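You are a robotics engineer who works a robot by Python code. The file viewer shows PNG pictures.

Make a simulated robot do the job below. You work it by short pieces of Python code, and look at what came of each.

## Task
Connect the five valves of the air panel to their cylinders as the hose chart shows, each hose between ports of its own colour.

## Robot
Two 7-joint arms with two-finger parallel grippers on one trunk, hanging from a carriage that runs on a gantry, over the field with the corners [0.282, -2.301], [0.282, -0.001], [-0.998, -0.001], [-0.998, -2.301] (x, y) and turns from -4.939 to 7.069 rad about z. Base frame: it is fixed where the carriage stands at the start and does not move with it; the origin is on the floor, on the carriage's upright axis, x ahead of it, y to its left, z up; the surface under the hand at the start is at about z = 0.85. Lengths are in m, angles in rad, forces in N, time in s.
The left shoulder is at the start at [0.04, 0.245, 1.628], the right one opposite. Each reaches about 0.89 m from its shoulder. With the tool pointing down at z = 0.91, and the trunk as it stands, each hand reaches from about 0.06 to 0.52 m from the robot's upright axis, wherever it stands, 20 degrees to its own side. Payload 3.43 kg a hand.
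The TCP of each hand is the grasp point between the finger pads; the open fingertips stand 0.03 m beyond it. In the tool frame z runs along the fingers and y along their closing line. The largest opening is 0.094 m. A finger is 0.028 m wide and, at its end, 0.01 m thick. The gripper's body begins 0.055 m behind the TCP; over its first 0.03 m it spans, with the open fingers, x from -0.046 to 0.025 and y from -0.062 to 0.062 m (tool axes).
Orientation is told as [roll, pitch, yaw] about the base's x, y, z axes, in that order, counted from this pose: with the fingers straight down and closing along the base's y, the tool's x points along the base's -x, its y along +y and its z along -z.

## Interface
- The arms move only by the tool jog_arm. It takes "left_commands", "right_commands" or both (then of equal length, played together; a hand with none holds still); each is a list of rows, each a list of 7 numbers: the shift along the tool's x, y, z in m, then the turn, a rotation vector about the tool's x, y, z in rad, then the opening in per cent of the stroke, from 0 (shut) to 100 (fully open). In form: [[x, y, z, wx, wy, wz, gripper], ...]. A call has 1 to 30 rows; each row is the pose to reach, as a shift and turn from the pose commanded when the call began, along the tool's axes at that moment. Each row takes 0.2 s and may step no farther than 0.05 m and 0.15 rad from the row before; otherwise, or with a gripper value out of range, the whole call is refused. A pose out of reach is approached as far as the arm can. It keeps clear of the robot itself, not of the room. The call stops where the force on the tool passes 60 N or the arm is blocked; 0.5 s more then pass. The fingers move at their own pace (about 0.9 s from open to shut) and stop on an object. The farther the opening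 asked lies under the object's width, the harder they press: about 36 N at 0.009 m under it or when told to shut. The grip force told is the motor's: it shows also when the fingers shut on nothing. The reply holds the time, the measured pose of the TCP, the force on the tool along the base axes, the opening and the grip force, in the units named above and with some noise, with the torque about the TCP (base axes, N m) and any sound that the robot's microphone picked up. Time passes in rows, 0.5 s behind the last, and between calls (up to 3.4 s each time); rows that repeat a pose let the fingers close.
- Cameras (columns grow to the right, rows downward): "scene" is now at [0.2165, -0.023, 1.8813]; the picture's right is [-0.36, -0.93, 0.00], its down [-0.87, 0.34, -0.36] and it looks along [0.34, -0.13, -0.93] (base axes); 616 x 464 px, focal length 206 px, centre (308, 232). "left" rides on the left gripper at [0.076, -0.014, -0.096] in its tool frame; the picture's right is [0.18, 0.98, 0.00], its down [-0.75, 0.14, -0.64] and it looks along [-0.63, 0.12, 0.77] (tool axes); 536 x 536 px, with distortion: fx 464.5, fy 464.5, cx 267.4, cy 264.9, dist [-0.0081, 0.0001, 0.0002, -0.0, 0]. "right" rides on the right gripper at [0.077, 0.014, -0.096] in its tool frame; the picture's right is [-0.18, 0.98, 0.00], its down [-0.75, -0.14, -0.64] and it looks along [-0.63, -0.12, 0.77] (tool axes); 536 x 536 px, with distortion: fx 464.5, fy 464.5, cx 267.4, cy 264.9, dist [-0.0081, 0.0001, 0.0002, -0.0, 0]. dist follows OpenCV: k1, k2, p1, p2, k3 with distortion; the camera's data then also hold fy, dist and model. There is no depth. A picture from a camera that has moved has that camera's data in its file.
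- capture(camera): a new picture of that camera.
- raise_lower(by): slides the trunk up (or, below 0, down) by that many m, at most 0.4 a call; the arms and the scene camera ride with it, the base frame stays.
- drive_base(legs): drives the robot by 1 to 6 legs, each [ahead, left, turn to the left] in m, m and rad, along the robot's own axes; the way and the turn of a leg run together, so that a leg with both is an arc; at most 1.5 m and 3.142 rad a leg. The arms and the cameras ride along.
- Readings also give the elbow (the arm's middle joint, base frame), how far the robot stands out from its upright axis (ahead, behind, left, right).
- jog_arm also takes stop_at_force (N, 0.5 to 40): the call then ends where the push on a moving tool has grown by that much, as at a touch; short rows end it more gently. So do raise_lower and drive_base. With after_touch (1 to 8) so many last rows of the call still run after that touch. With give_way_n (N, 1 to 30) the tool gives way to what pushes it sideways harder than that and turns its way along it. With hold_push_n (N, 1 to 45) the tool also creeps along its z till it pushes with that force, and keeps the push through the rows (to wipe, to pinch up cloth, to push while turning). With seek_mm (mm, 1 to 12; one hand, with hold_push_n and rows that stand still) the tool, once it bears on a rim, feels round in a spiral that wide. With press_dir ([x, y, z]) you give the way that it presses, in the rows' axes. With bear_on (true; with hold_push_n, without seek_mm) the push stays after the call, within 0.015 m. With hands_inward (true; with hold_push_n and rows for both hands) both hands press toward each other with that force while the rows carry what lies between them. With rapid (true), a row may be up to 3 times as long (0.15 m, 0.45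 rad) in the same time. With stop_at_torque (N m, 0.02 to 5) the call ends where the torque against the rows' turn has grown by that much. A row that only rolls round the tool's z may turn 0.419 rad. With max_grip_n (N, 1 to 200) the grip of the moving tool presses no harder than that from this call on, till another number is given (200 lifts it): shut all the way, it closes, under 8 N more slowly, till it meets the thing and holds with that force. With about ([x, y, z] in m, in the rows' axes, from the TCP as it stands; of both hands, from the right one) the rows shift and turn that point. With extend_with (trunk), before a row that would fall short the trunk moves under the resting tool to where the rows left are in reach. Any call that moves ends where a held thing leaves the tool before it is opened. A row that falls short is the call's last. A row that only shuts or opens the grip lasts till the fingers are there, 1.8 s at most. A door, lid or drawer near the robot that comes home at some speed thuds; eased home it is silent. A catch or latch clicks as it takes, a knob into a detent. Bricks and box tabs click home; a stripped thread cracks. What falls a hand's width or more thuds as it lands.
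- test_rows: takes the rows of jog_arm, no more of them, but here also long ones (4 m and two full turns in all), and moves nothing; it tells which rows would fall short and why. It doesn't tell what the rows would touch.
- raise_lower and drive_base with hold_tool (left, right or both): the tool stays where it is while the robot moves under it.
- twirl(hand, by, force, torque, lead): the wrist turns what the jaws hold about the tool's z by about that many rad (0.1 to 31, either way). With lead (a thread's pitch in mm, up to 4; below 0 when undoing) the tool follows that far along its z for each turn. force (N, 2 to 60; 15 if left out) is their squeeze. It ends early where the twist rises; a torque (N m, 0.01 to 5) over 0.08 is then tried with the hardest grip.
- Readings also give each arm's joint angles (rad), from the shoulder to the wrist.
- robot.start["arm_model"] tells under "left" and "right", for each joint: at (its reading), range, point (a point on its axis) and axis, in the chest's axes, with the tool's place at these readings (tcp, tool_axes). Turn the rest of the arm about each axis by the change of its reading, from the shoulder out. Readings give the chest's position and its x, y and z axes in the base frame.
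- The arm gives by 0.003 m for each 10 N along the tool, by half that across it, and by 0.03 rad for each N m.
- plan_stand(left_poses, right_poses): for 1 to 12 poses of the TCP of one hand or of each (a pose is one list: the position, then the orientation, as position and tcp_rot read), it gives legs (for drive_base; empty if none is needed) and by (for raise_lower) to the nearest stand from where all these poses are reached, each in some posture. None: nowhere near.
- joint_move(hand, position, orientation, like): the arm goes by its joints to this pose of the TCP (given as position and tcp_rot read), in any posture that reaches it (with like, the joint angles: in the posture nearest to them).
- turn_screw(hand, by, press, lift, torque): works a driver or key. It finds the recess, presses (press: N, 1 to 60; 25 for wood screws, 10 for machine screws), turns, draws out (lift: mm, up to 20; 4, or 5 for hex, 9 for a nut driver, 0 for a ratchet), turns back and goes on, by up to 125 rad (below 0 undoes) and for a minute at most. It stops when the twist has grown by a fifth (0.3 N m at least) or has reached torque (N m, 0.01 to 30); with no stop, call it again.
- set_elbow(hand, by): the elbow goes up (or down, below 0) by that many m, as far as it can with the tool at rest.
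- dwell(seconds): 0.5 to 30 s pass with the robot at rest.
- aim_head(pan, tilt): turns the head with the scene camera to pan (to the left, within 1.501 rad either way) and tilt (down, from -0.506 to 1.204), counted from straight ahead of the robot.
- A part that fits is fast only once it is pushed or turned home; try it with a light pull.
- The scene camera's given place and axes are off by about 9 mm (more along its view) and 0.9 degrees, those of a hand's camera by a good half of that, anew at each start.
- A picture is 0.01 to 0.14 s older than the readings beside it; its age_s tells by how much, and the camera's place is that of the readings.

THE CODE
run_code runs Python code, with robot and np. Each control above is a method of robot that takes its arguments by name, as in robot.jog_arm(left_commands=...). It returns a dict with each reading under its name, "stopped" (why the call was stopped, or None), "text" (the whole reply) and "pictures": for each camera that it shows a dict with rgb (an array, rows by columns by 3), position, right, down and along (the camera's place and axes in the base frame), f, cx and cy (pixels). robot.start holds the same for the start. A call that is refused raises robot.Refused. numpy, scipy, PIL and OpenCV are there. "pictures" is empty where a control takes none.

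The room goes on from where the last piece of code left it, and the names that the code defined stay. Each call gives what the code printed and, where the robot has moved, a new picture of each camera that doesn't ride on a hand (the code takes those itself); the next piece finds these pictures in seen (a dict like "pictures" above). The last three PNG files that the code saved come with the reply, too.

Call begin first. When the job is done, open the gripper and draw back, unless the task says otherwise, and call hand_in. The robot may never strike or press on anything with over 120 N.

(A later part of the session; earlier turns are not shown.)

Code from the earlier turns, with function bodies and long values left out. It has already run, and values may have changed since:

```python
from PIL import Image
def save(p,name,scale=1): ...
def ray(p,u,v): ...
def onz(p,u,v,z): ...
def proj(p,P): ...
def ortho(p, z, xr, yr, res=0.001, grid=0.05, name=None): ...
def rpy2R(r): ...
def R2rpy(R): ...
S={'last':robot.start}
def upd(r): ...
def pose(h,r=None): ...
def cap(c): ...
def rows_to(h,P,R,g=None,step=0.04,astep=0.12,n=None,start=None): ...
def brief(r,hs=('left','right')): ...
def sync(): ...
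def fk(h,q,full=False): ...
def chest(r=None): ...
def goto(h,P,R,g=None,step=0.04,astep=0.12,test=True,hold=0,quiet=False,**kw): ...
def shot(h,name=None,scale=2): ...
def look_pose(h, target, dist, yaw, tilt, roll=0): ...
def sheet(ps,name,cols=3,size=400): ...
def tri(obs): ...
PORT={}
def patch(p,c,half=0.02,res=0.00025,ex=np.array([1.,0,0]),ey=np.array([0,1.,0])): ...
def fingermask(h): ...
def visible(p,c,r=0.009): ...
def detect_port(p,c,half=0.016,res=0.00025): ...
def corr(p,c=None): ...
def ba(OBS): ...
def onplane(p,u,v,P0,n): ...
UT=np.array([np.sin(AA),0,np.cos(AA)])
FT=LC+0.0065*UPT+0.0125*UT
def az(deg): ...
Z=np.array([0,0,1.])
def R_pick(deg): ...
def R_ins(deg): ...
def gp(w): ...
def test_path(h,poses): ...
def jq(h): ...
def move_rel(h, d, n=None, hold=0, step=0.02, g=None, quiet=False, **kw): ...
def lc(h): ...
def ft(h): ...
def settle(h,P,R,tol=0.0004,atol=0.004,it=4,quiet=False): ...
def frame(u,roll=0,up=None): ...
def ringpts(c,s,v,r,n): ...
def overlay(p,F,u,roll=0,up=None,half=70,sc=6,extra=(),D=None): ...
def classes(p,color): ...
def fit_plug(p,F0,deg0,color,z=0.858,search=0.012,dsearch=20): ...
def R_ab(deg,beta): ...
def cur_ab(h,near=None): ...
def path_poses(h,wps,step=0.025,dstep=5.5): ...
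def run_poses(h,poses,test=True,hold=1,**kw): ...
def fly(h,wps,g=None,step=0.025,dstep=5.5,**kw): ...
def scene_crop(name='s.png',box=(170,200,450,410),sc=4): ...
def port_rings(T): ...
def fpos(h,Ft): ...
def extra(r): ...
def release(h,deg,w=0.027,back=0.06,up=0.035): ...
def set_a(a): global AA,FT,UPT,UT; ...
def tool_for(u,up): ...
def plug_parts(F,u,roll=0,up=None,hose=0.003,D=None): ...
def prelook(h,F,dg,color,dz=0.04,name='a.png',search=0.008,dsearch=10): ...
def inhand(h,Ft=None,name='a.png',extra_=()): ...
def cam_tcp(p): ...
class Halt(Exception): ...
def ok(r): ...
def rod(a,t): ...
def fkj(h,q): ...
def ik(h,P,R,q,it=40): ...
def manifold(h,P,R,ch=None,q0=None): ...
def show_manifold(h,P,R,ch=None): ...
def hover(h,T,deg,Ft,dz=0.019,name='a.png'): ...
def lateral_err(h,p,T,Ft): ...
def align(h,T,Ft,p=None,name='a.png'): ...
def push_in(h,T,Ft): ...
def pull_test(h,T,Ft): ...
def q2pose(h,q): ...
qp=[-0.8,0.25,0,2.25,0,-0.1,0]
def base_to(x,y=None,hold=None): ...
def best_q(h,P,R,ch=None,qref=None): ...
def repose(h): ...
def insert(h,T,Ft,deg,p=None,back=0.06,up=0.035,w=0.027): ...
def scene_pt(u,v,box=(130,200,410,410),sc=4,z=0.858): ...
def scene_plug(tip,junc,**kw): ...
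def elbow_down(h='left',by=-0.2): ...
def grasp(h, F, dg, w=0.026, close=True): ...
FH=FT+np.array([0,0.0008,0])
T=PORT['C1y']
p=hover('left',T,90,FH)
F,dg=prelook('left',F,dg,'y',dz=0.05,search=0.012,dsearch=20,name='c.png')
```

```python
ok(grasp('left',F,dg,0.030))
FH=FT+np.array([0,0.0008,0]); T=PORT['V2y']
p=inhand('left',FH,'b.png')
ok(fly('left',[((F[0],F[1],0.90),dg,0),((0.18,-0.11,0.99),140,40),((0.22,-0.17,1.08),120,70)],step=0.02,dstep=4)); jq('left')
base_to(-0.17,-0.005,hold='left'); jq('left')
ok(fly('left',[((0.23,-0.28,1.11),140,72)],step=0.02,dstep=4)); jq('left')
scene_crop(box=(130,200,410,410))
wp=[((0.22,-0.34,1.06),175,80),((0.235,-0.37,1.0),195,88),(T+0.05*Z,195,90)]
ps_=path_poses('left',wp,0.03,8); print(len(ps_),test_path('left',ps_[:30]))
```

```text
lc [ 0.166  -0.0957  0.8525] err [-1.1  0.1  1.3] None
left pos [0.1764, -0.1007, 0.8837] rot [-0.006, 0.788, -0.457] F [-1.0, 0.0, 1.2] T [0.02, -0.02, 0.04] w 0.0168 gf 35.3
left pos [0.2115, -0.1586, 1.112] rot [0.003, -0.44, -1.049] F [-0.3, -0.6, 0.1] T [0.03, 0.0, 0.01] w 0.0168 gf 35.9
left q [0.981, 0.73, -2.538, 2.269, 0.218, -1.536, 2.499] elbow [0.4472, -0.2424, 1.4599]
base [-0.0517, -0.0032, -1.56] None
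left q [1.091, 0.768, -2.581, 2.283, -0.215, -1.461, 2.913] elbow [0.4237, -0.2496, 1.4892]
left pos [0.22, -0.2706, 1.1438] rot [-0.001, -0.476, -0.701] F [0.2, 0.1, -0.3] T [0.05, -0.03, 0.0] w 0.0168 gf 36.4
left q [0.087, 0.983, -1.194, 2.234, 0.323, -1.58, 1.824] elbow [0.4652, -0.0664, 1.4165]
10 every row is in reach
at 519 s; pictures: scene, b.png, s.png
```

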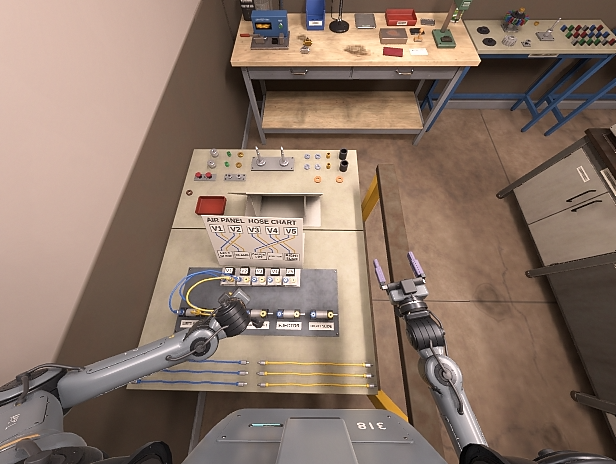

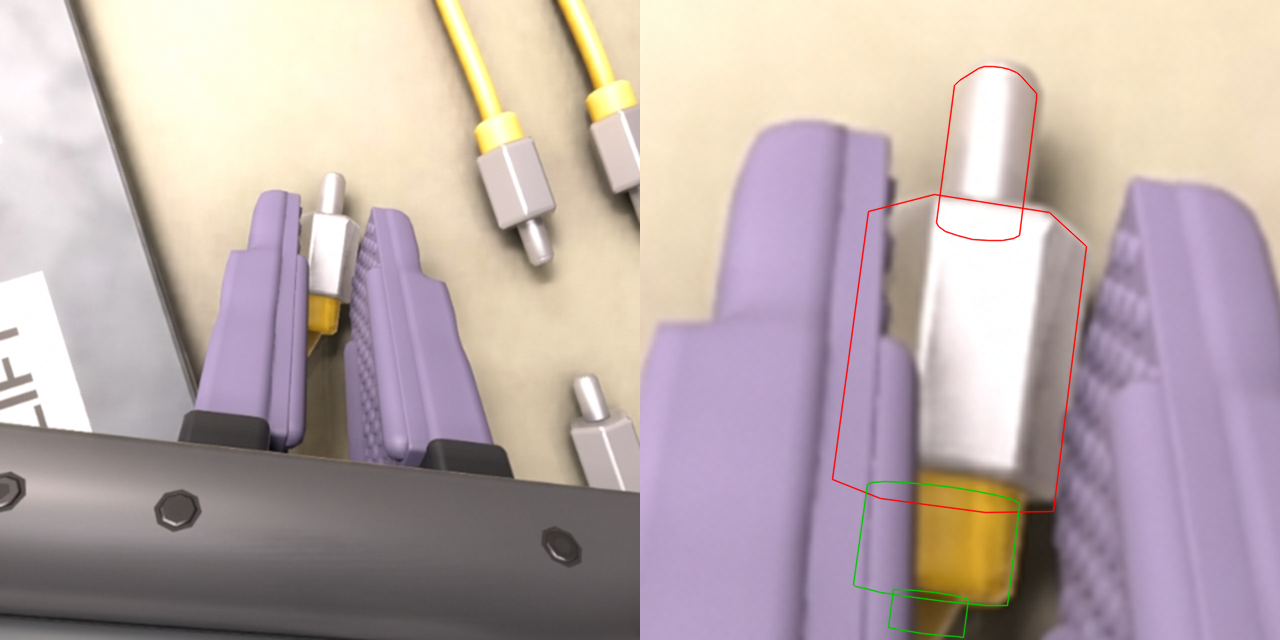

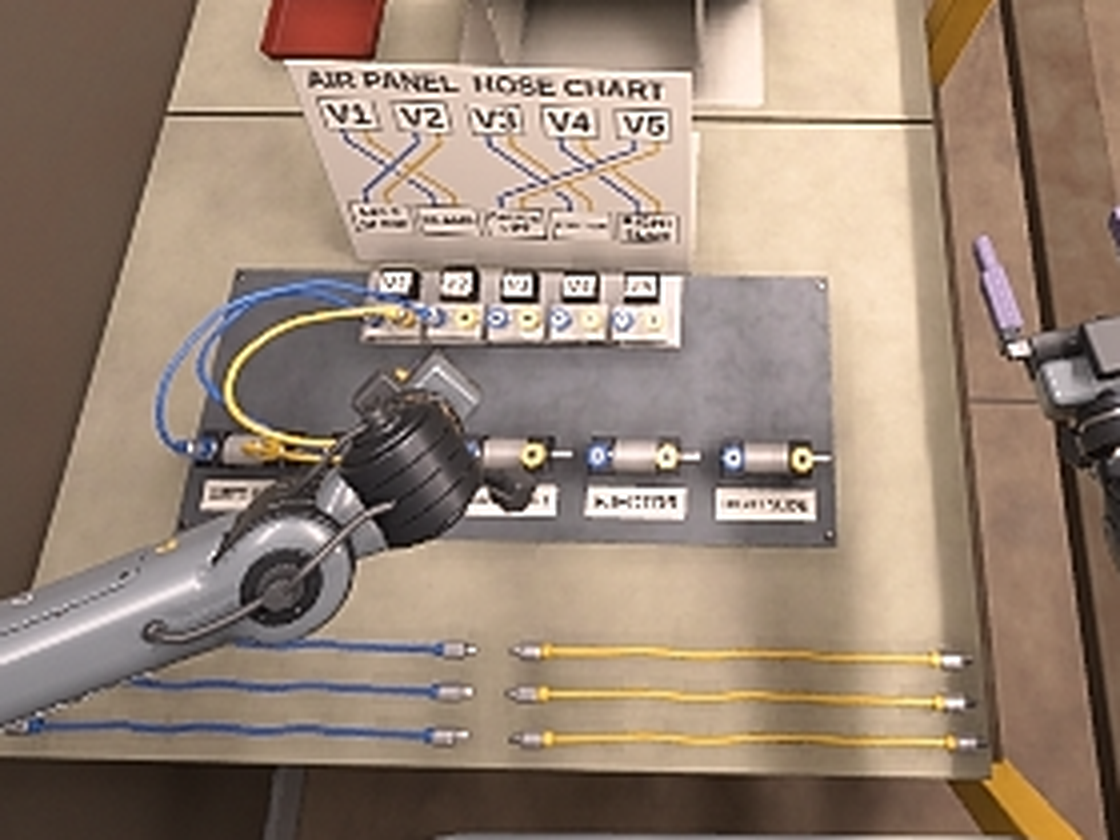

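```python
RPARK=(pose('right'),S['last']['robot x, y, heading'])
P,R=look_pose('right',(0.33,-0.27,1.03),0.6,-0.1,-0.45); print(P,R2rpy(R))
r=goto('right',P,R,hold=1); jq('right')
if r: shot('right','a.png',2)
```

```text
[-0.03683461 -0.19300149  1.32862604] [-6.9388939e-18 -4.5000000e-01 -1.0000000e-01]
TEST: right hand would fall short: row 5, 6, 7, 8, 9, 10, 11, 12, 13, 14 (row 5: joint 4 at its end (1 is at the shoulder); short by 0.015 m and 0.07 rad; the last pose is in reach with the trunk moved by -0.7 m; with extend_with the robot looks for a place from which the rows are in reach)
right q [-0.805, 0.26, -0.007, 2.257, 0.014, -0.105, 0.002] elbow [-0.3841, 0.1644, 1.3794]
at 519 s; pictures: scene
```

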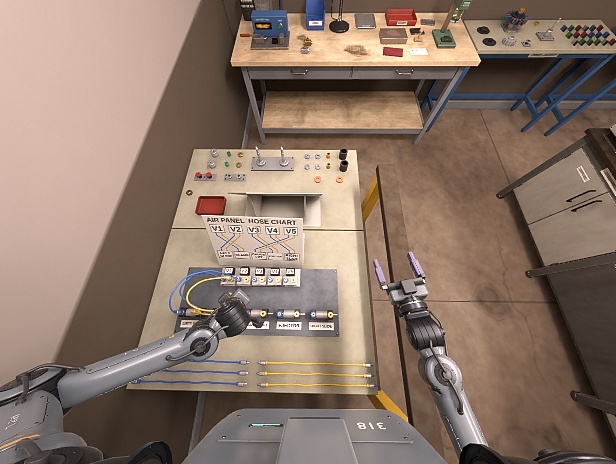

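```python
P,R=look_pose('right',(0.33,-0.27,1.02),0.5,-0.15,-0.85); print(P,R2rpy(R))
r=goto('right',P,R,hold=1); jq('right')
if r: shot('right','a.png',2)
```

```text
[-0.02388321 -0.18517091  1.12722387] [ 0.   -0.85 -0.15]
right pos [-0.0223, -0.1841, 1.1264] rot [-0.001, -0.85, -0.153] F [0.2, 0.5, 0.3] T [0.01, -0.01, -0.01] w 0.0941 gf 0.0
right q [-0.442, 0.414, -0.586, 2.035, -0.681, -0.579, -0.038] elbow [-0.4167, 0.0609, 1.3296]
at 522 s; pictures: scene, a.png
```

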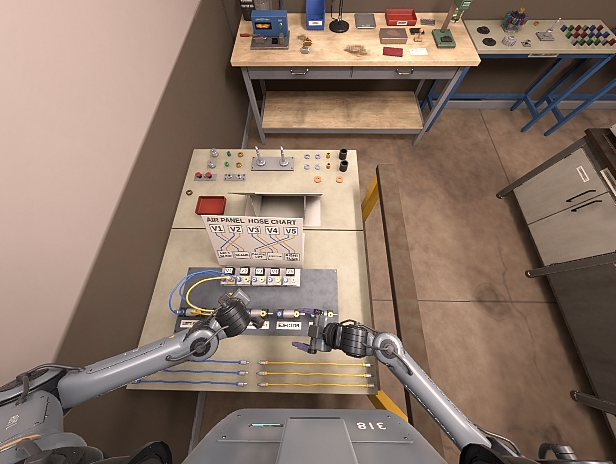

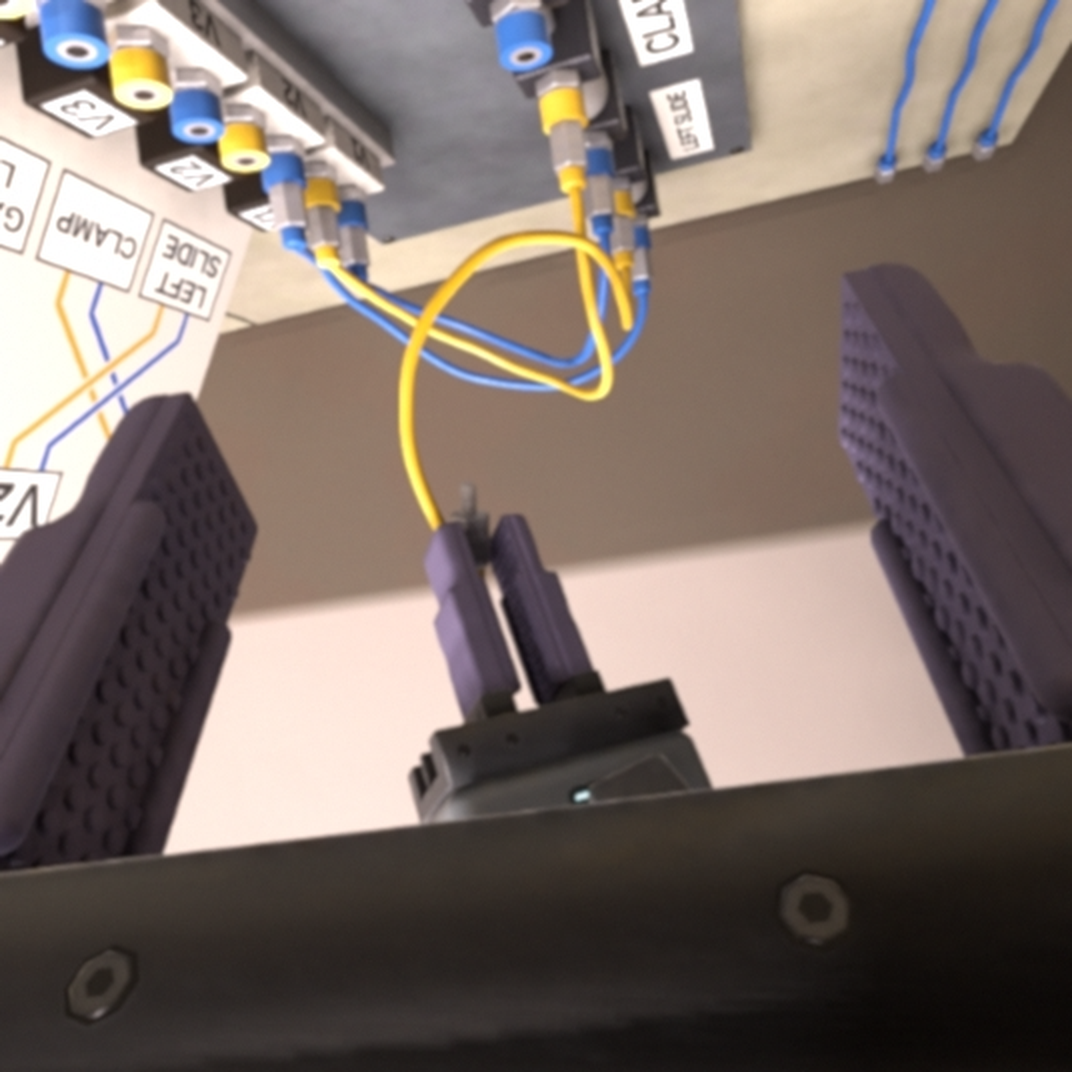

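```python
for wp in ([((0.30,-0.25,1.18),120,80),((0.37,-0.27,1.25),100,95),((0.38,-0.38,1.23),110,90),((0.30,-0.41,1.14),150,78)],
           [((0.30,-0.25,1.18),120,90),((0.37,-0.27,1.26),110,115),((0.38,-0.38,1.23),110,100),((0.30,-0.41,1.14),150,78)],
           [((0.30,-0.27,1.18),120,70),((0.37,-0.29,1.24),100,70),((0.38,-0.38,1.22),110,70),((0.30,-0.41,1.14),150,70)]):
    ps_=path_poses('left',wp,0.03,8); print(len(ps_),test_path('left',ps_[:30]))
```

```text
18 left hand would fall short: row 4, 5, 6, 7, 8, 9, 10, 11, 12, 13, 15 (row 4: joint 3, 4, 7 at its end (1 is at the shoulder); short by 0.009 m and 0.035 rad; another posture of the arm reaches the last pose; with extend_with the robot looks for a place from which the rows are in reach)
18 left hand would fall short: row 4, 5, 6, 7, 8, 9, 10, 11, 12, 13, 15 (row 4: joint 3, 7 at its end (1 is at the shoulder); short by 0.016 m and 0.07 rad; another posture of the arm reaches the last pose; with extend_with the robot looks for a place from which the rows are in reach)
17 every row is in reach
at 522 s; pictures: scene
```

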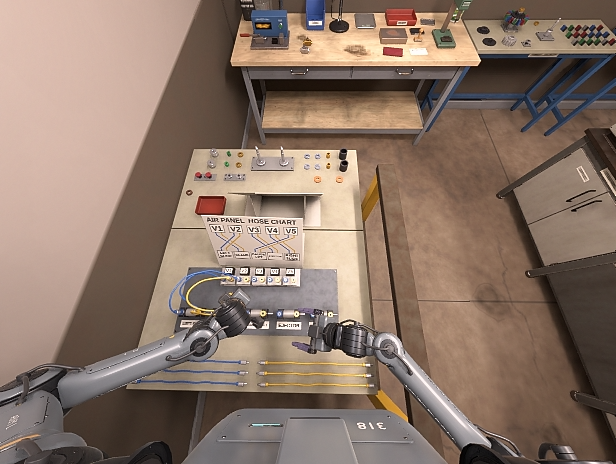

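```python
ok(fly('left',wp[:2],step=0.015,dstep=4)); jq('left'); a=shot('right')
ok(fly('left',wp[2:],step=0.015,dstep=4)); jq('left'); b=shot('right')
sheet([a['rgb'][::-1,::-1],b['rgb'][::-1,::-1]],'a.png',cols=2,size=700); scene_crop(box=(130,200,410,410))
```

```text
left pos [0.3712, -0.2781, 1.2728] rot [-0.002, -0.434, -1.391] F [0.2, 0.1, -0.8] T [0.03, 0.03, 0.01] w 0.0168 gf 36.3
left q [-0.349, -0.049, 0.403, 2.452, 1.019, -1.785, -1.182] elbow [0.1911, 0.049, 1.301]
left pos [0.288, -0.4042, 1.1748] rot [0.002, -0.435, -0.522] F [-0.7, -0.4, -0.1] T [0.02, 0.0, 0.03] w 0.0168 gf 36.4
left q [0.08, 0.67, -0.73, 1.943, 1.061, -1.71, 0.757] elbow [0.3918, -0.0852, 1.3525]
at 530 s; pictures: scene, a.png, s.png
```

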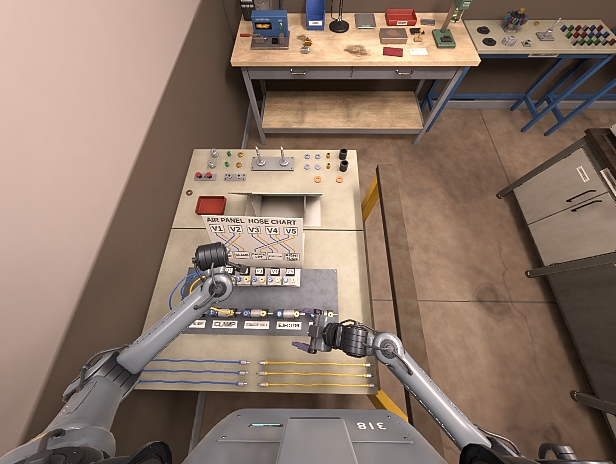

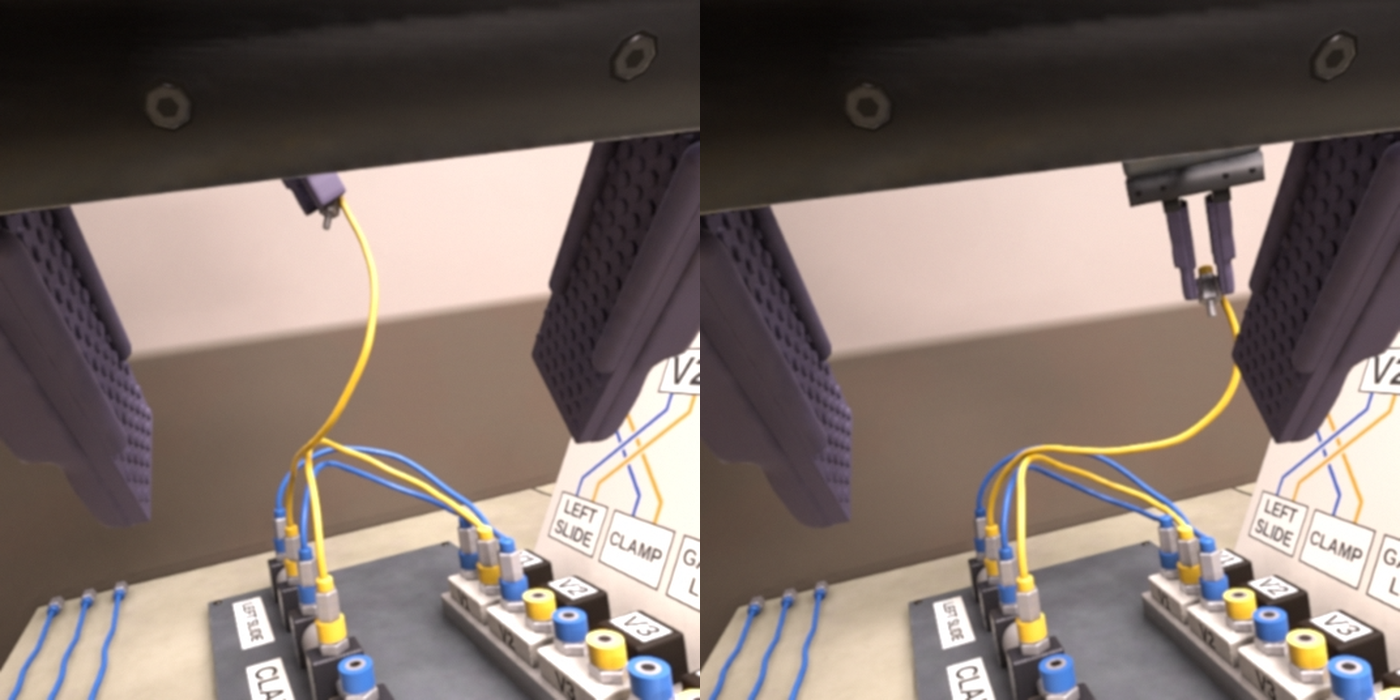

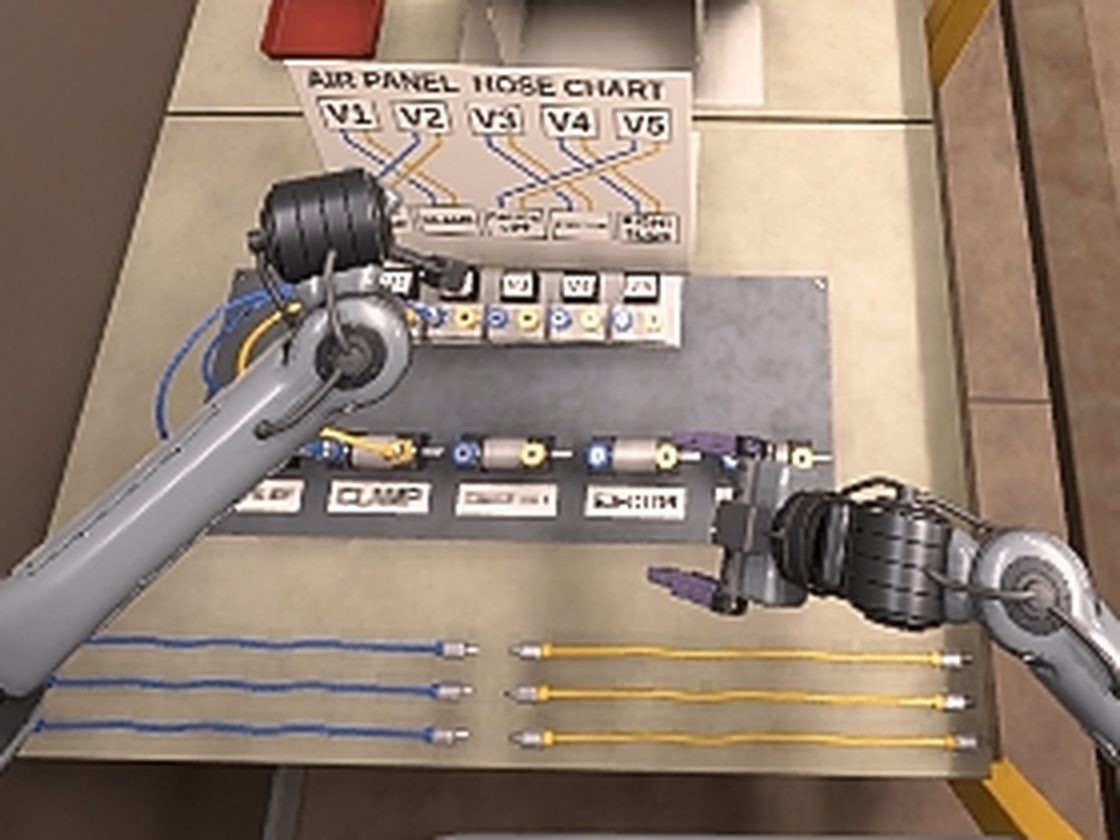

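```python
ok(move_rel('right',[-0.07,0.02,0.0],quiet=True))
wp=[((0.22,-0.33,1.08),170,76),((0.225,-0.36,1.0),195,88),(T+0.05*Z,195,90)]
ok(fly('left',wp,step=0.015,dstep=4)); jq('left')
p=hover('left',T+np.array([0,0.0012,0]),195,FH); scene_crop(box=(130,200,410,410))
b=shot('right'); Image.fromarray(b['rgb'][::-1,::-1]).resize((900,900),Image.LANCZOS).save('b.png')
```

```text
left pos [0.2296, -0.3761, 1.0017] rot [0.006, -0.781, 0.253] F [0.1, 0.0, -0.6] T [-0.02, 0.01, 0.01] w 0.0168 gf 36.2
left q [0.347, 0.251, -1.138, 1.009, 0.859, -1.77, 1.841] elbow [0.2563, -0.1675, 1.3184]
settle 1 [-1.1 -0.2 -1. ] [0.004 0.005 0.003]
at 538 s; pictures: scene, a.png, s.png, b.png
```

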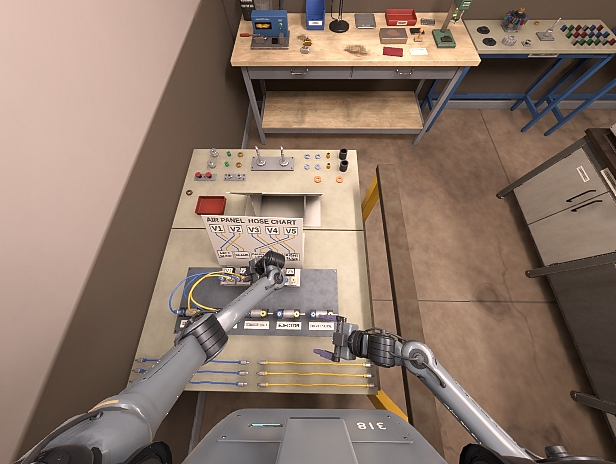

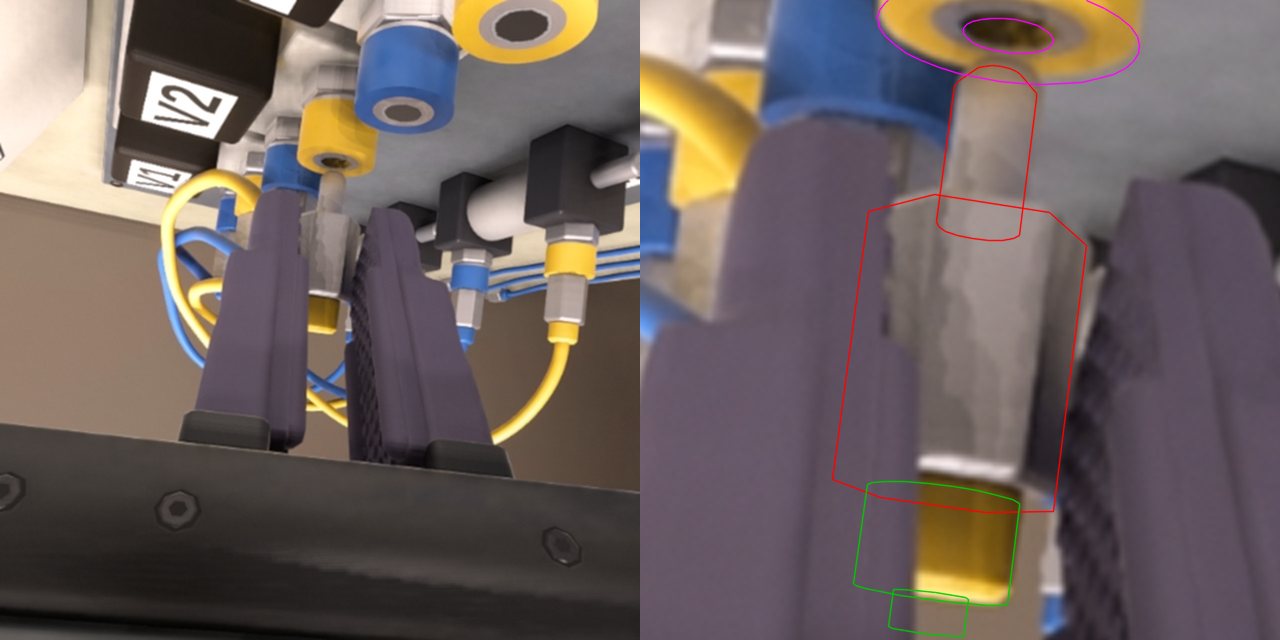

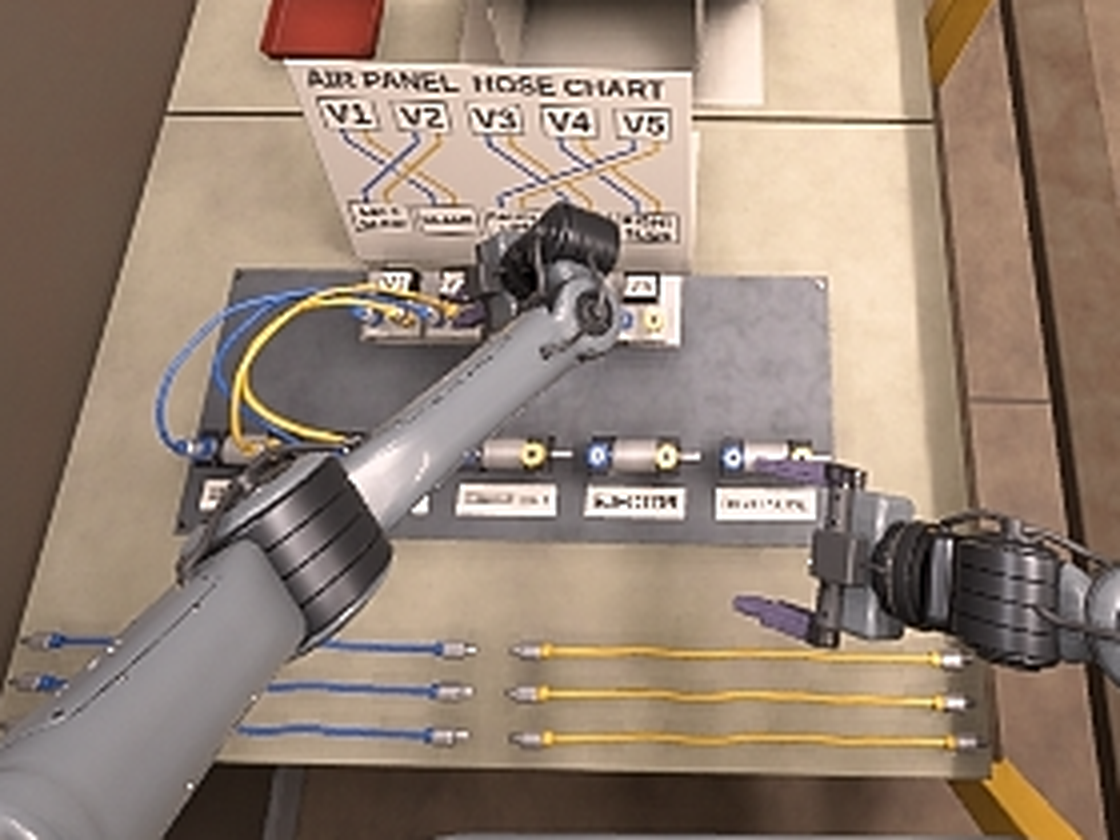

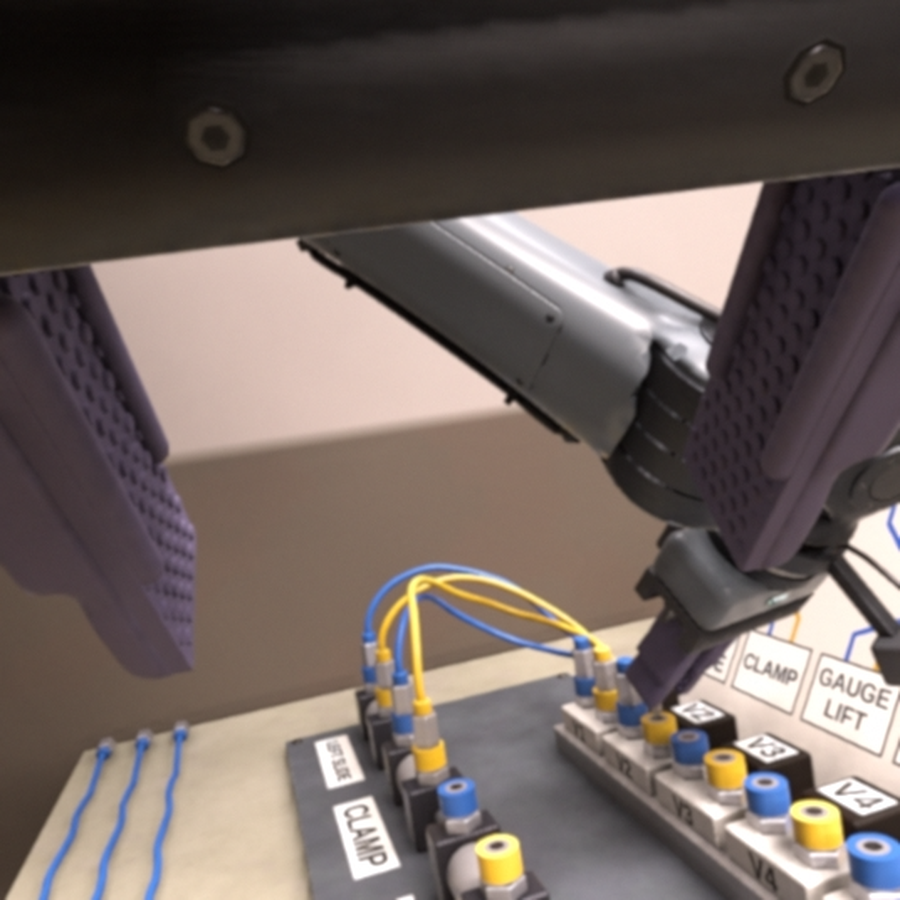

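```python
FH=FH+0.0006*UT
insert('left',T,FH,195,p,back=0.04,up=0.055)
def park_right():
    P,R,_=q2pose('right',qp); r=goto('right',P,R,quiet=True); jq('right'); return ok(r)
park_right()
ok(fly('left',[((0.16,-0.33,1.04),170,70),((0.17,-0.12,1.01),130,45)],g=65)); elbow_down()
scene_crop(box=(130,200,410,410))
```

```text
lat vis -0.0 (score 54, px off [ 2.1 -0.5]) pic -0.7 tcp -1.6 | depth pic -1.9 tcp -0.8 | z 17.3
lat vis 0.4 (score 48, px off [1.3 1.6]) pic -0.0 tcp -0.8 | depth pic 0.2 tcp 0.7 | z 17.8
first stop [0.1 2.  7.2] [-0.1, 0.0, -0.3]
   [0.2 1.8 7.1] [-0.9, 0.7, 4.6] [0.02, -0.11, 0.03]
   [0.  1.8 7. ] [-0.2, 1.4, 8.4] [0.12, -0.21, 0.02]
   [-0.   1.   5.7] [-1.6, 3.7, 12.7] [0.17, -0.29, 0.04]
   [0.  1.1 5.4] [-2.5, 2.4, 14.0] [0.26, -0.31, 0.11]
   [-0.3  1.5  5.3] [-0.1, 4.6, 16.6] [0.24, -0.37, 0.09]
   [-0.2  1.   2.2] [0.6, 3.2, 13.7] [0.2, -0.36, 0.05]
  > heard: snap
   [-0.4  0.3  2.3] [-1.6, 3.0, 14.3] [0.2, -0.36, 0.09]
   [-0.5  0.2  1.9] [-1.8, 4.9, 18.3] [0.23, -0.4, 0.11]
snap True
pull -5.4 [-0.7  0.4  1.9]
eased [-2.1, 0.3, -0.4]
held True
left pos [0.1908, -0.3846, 1.0105] rot [0.008, -0.78, 0.259] F [-1.5, -0.2, -0.4] T [0.02, 0.0, 0.02] w 0.0269 gf 0.1
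right q [-0.799, 0.281, -0.012, 2.25, 0.026, -0.101, 0.021] elbow [-0.3889, 0.1615, 1.3806]
left pos [0.1713, -0.124, 1.0455] rot [-0.001, 0.001, -0.877] F [0.4, -0.2, -0.1] T [-0.02, 0.01, -0.01] w 0.061 gf 0.0
left q [-0.874, 0.133, -0.171, 2.101, 0.131, -1.216, 0.768] elbow [0.2321, 0.2011, 1.3887]
at 560 s; pictures: scene, a.png, b.png, s.png
```

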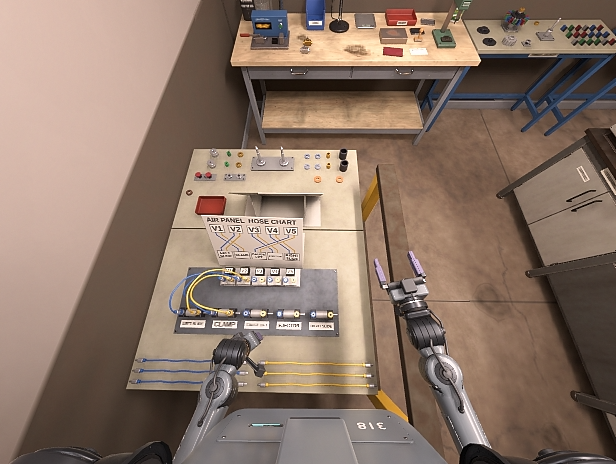

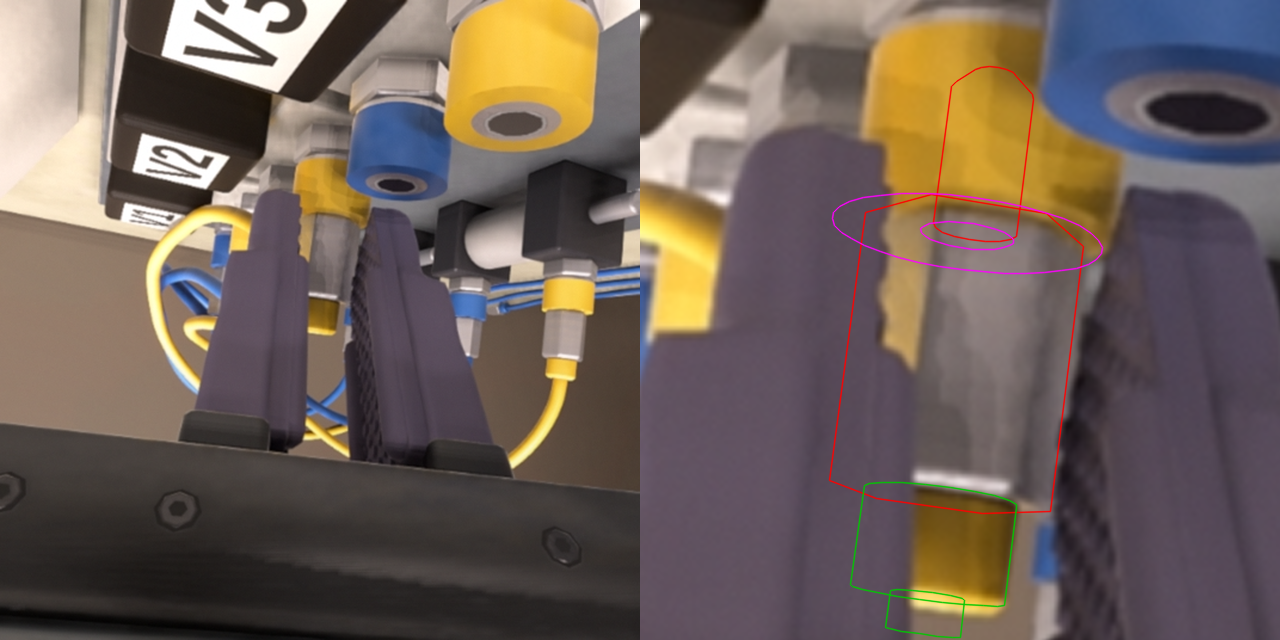

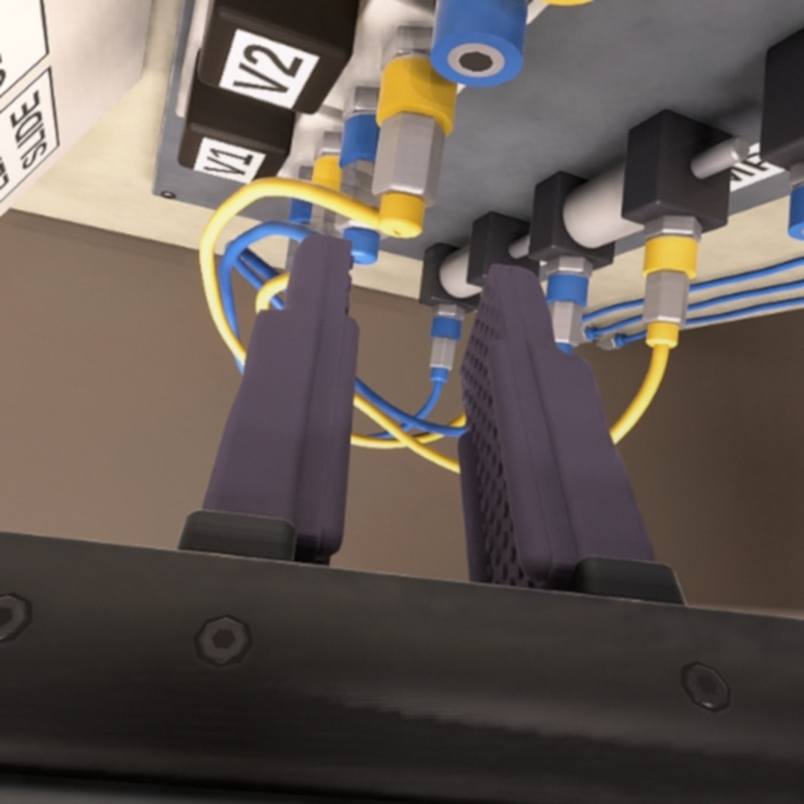

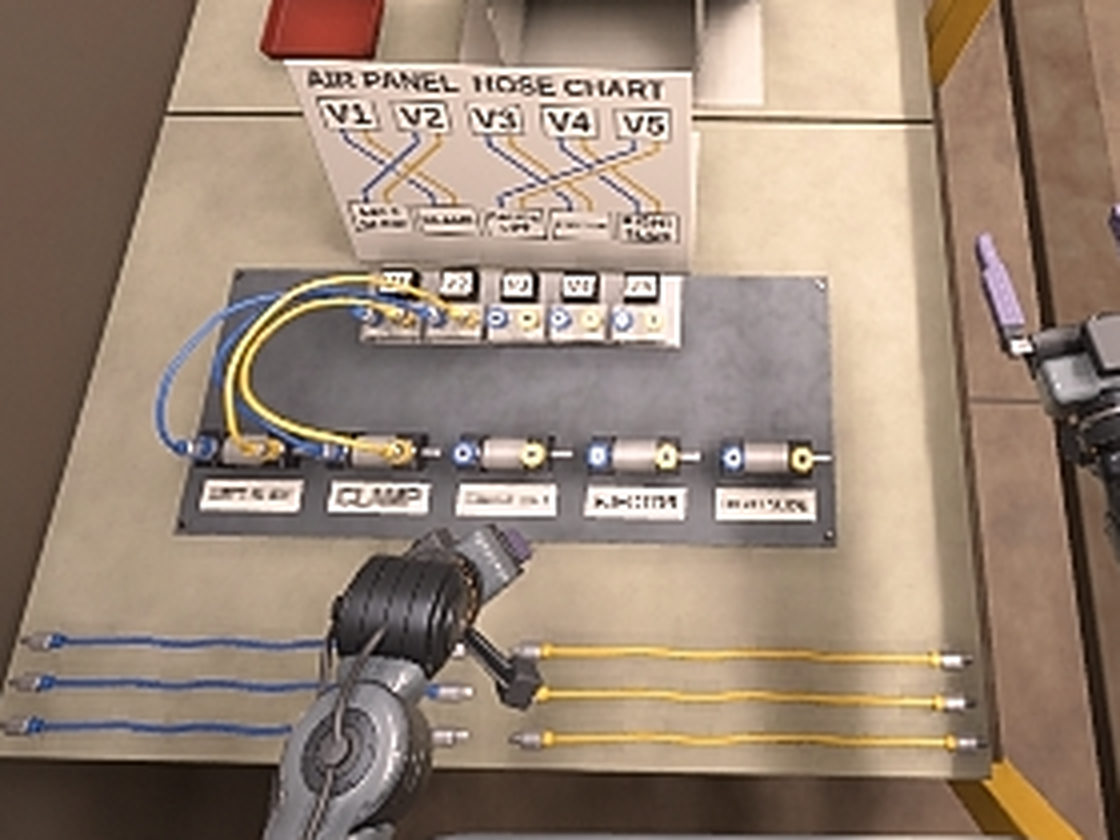

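```python
base_to(0.02,-0.005); brief(S['last'],('left',))
ok(fly('left',[((0.24,-0.05,0.95),165,15)])); jq('left')
F,dg=prelook('left',(0.229,-0.033),180,'b',name='c.png')
ok(grasp('left',F,dg,0.026))
FH=FT+np.array([0,0.0008,0]); T=PORT['C4b']
p=inhand('left',FH,'b.png')
ok(fly('left',[((F[0],F[1],0.895),dg,0),((0.20,-0.075,0.96),170,30)],step=0.015,dstep=4)); jq('left')
base_to(-0.20,-0.005); brief(S['last'],('left',))
ok(fly('left',[((0.02,-0.13,0.98),130,70),((0.075,-0.19,0.98),103,88),(T+0.04*Z,100,90)],step=0.015,dstep=4)); jq('left')
p=hover('left',T,100,FH); scene_crop(box=(80,200,360,410))
```

```text
base [0.019, -0.0025, -1.552] None
left pos [0.2432, -0.1256, 1.0453] rot [-0.001, 0.0, -0.875] F [0.2, -0.3, -0.8] T [0.01, -0.01, -0.02] w 0.061 gf 0.0
left pos [0.2594, -0.0543, 0.9794] rot [0.0, 0.525, -0.26] F [0.2, 0.2, -0.4] T [-0.01, 0.0, 0.01] w 0.061 gf 0.1
left q [-0.74, 0.358, 0.094, 1.669, -1.121, -0.588, 2.283] elbow [0.3849, 0.153, 1.3718]
left pos [0.2546, -0.0336, 0.9227] rot [0.0, 0.784, -0.003] F [0.6, 0.6, 0.5] T [0.02, 0.03, 0.06] w 0.061 gf 0.1
fit [ 0.2286 -0.0325  0.858 ] 180.1 -9.7
left q [-0.592, 0.319, 0.126, 1.162, -1.166, -0.209, 2.136] elbow [0.3771, 0.1142, 1.3453]
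lc [ 0.2435 -0.0321  0.8521] err [-1.4  1.2  0.9] None
left pos [0.2553, -0.0315, 0.8832] rot [-0.001, 0.786, 0.005] F [0.1, -0.5, -0.5] T [0.01, -0.01, -0.01] w 0.017 gf 36.3
left pos [0.2107, -0.0776, 0.9942] rot [0.002, 0.261, -0.176] F [-1.2, -0.3, -0.9] T [0.01, 0.02, 0.03] w 0.017 gf 35.6
left q [-0.841, 0.236, -0.063, 1.899, -0.646, -0.93, 2.145] elbow [0.3414, 0.1842, 1.39]
base [-0.198, -0.0103, -1.551] None
left pos [-0.0053, -0.0801, 0.9955] rot [0.002, 0.263, -0.176] F [0.6, 0.7, -1.0] T [-0.01, -0.01, 0.02] w 0.017 gf 36.6
left pos [0.0863, -0.2026, 0.9914] rot [0.003, -0.78, -1.394] F [0.3, -0.6, -1.0] T [0.02, 0.02, 0.01] w 0.017 gf 36.2
left q [-0.119, 0.799, -1.524, 1.623, 1.108, -0.567, 0.944] elbow [0.2706, -0.0099, 1.3724]
settle 0 [0.8 0.3 0.1] [-0.005 -0.    -0.004]
at 584 s; pictures: scene, b.png, a.png, s.png
```

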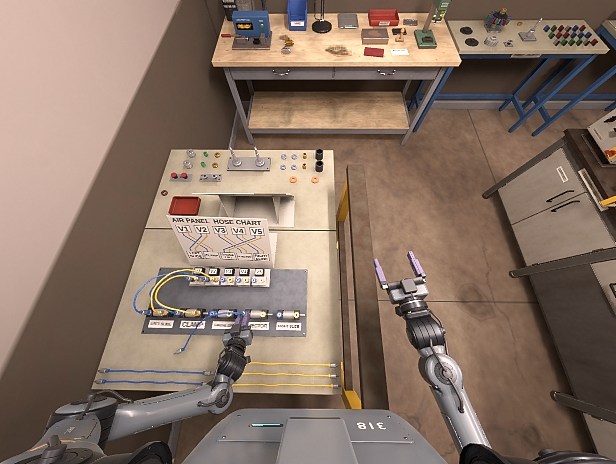

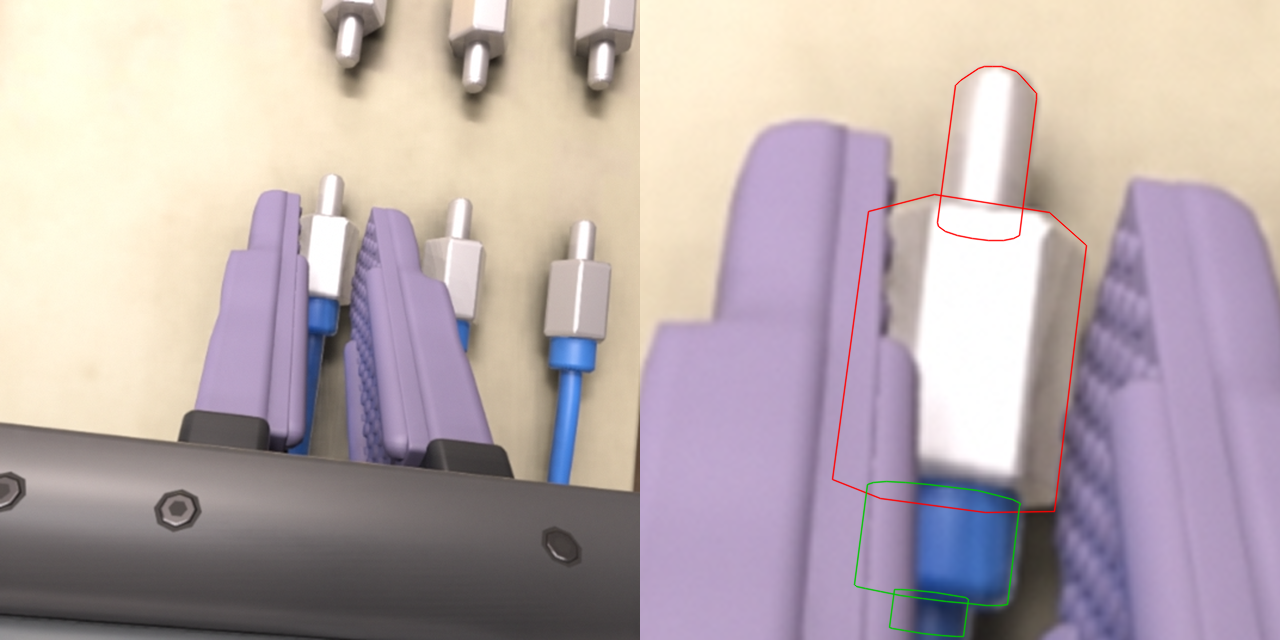

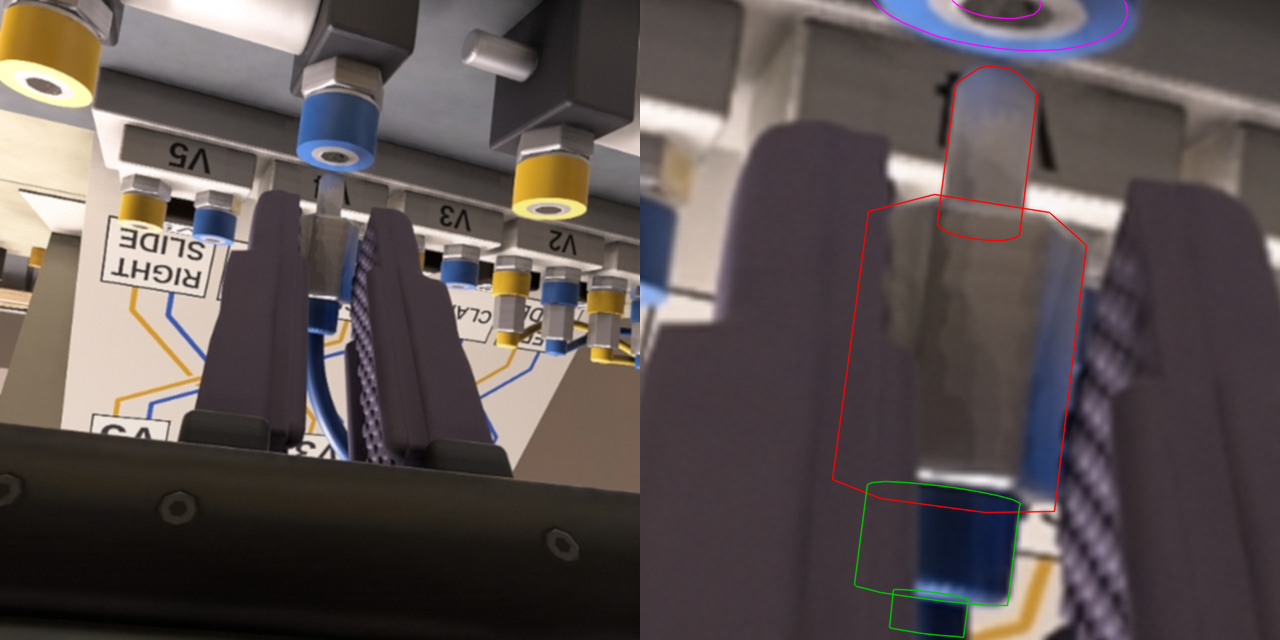

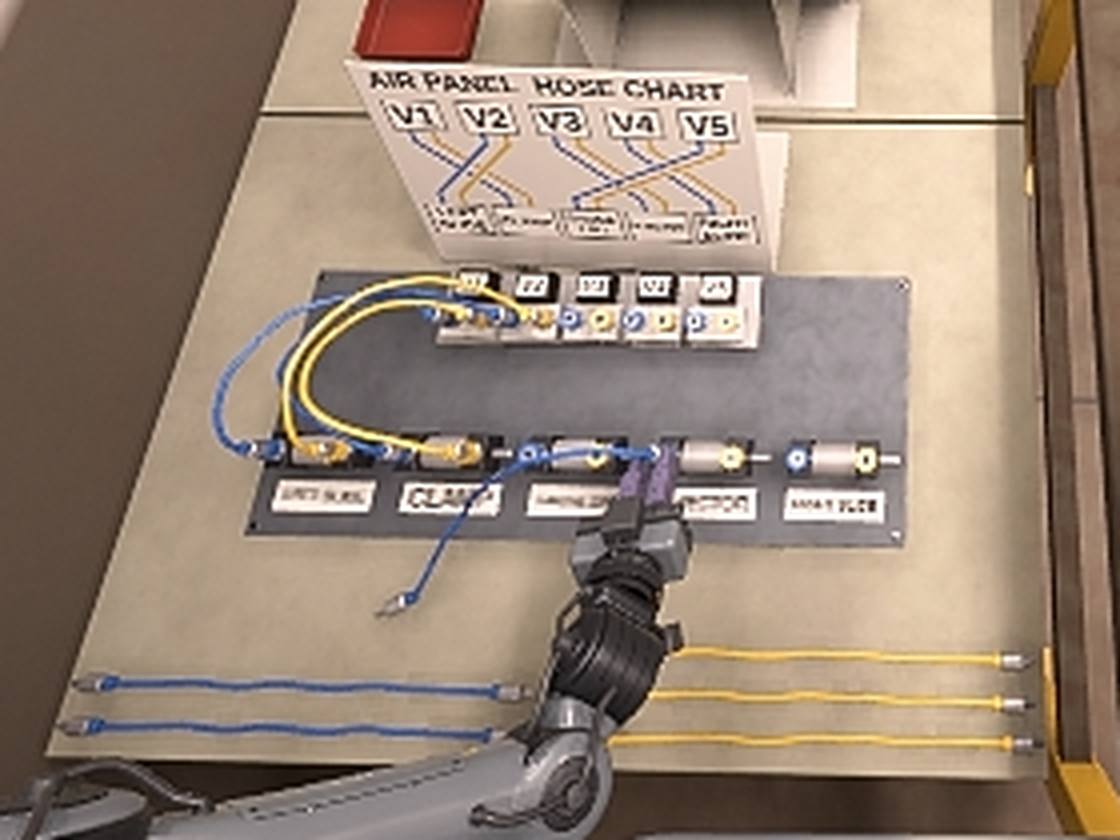

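```python
insert('left',T,FH,100,p,back=0.05,up=0.05)
BOX=(80,200,360,410); scene_crop(box=BOX)
F,dg=scene_plug((376,615),(414,597),box=BOX)
ok(fly('left',[((0.12,-0.08,1.01),80,55)],g=65)); elbow_down()
ok(fly('left',[((0.30,-0.06,0.99),35,25)])); jq('left')
F,dg=prelook('left',F,dg,'b',dz=0.05,search=0.012,dsearch=20,name='c.png')
```

```text
lat vis 0.0 (score 81, px off [2.7 2.7]) pic -1.0 tcp -0.7 | depth pic -1.9 tcp 0.1 | z 19.3
first stop [0.4 0.8 7.1] [-0.9, -0.1, -0.3]
   [0.4 0.8 7.1] [-1.0, 0.4, 3.2] [-0.02, 0.05, -0.03]
   [0.5 0.8 7.1] [-1.6, 1.4, 7.4] [-0.1, 0.04, -0.06]
   [0.5 0.8 6.8] [-2.5, 1.2, 10.0] [-0.2, 0.08, -0.03]
   [0.3 0.5 6.5] [-2.2, 0.6, 11.8] [-0.24, 0.03, -0.04]
   [-0.2  1.2  5.5] [-0.8, 2.1, 14.3] [-0.3, 0.01, -0.05]
   [1.5 0.2 4. ] [-2.5, 2.5, 16.1] [-0.42, -0.04, -0.01]
   [ 0.9 -0.9  4.2] [-1.0, 2.2, 18.4] [-0.47, -0.02, -0.04]
   [ 0.3 -1.2  2.8] [-2.3, 0.3, 14.5] [-0.41, -0.04, -0.08]
  > heard: snap
   [0.7 0.  0.5] [-2.3, 2.5, 14.9] [-0.4, 0.0, -0.02]
   [0.6 0.  0.3] [-3.2, 1.4, 17.4] [-0.49, -0.06, -0.04]
snap True
pull -8.0 [0.6 0.3 0.4]
eased [-1.5, 0.6, -1.2]
held True
left pos [0.0761, -0.1548, 1.0009] rot [0.005, -0.787, -1.407] F [-1.1, -0.3, 0.5] T [0.01, -0.01, 0.0] w 0.0267 gf 0.0
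scene plug [ 0.388 -0.067  0.858] 25
left pos [0.1213, -0.0737, 1.0476] rot [-0.002, -0.179, -1.737] F [0.2, 0.1, 0.1] T [-0.02, 0.02, 0.01] w 0.0607 gf 0.1
left q [-1.089, 0.091, 0.271, 2.093, -0.463, -0.782, 0.161] elbow [0.0829, 0.2391, 1.4481]
left pos [0.2862, -0.0693, 1.0231] rot [0.001, 0.349, -2.533] F [-0.3, 0.1, -0.7] T [0.0, -0.01, 0.01] w 0.0607 gf 0.1
left q [-0.888, 0.648, 0.178, 1.824, -0.744, -1.072, -0.016] elbow [0.2549, 0.1456, 1.4352]
left pos [0.3634, -0.0789, 0.9331] rot [0.002, 0.785, -2.694] F [0.4, 0.0, 0.2] T [-0.02, 0.0, 0.02] w 0.0607 gf 0.1
fit [ 0.3867 -0.0678  0.858 ] 28.1 -8.5
left q [-0.38, 0.787, -0.564, 1.262, -0.23, -1.215, -0.223] elbow [0.2802, 0.0298, 1.3843]
at 612 s; pictures: scene, b.png, s.png, c.png
```

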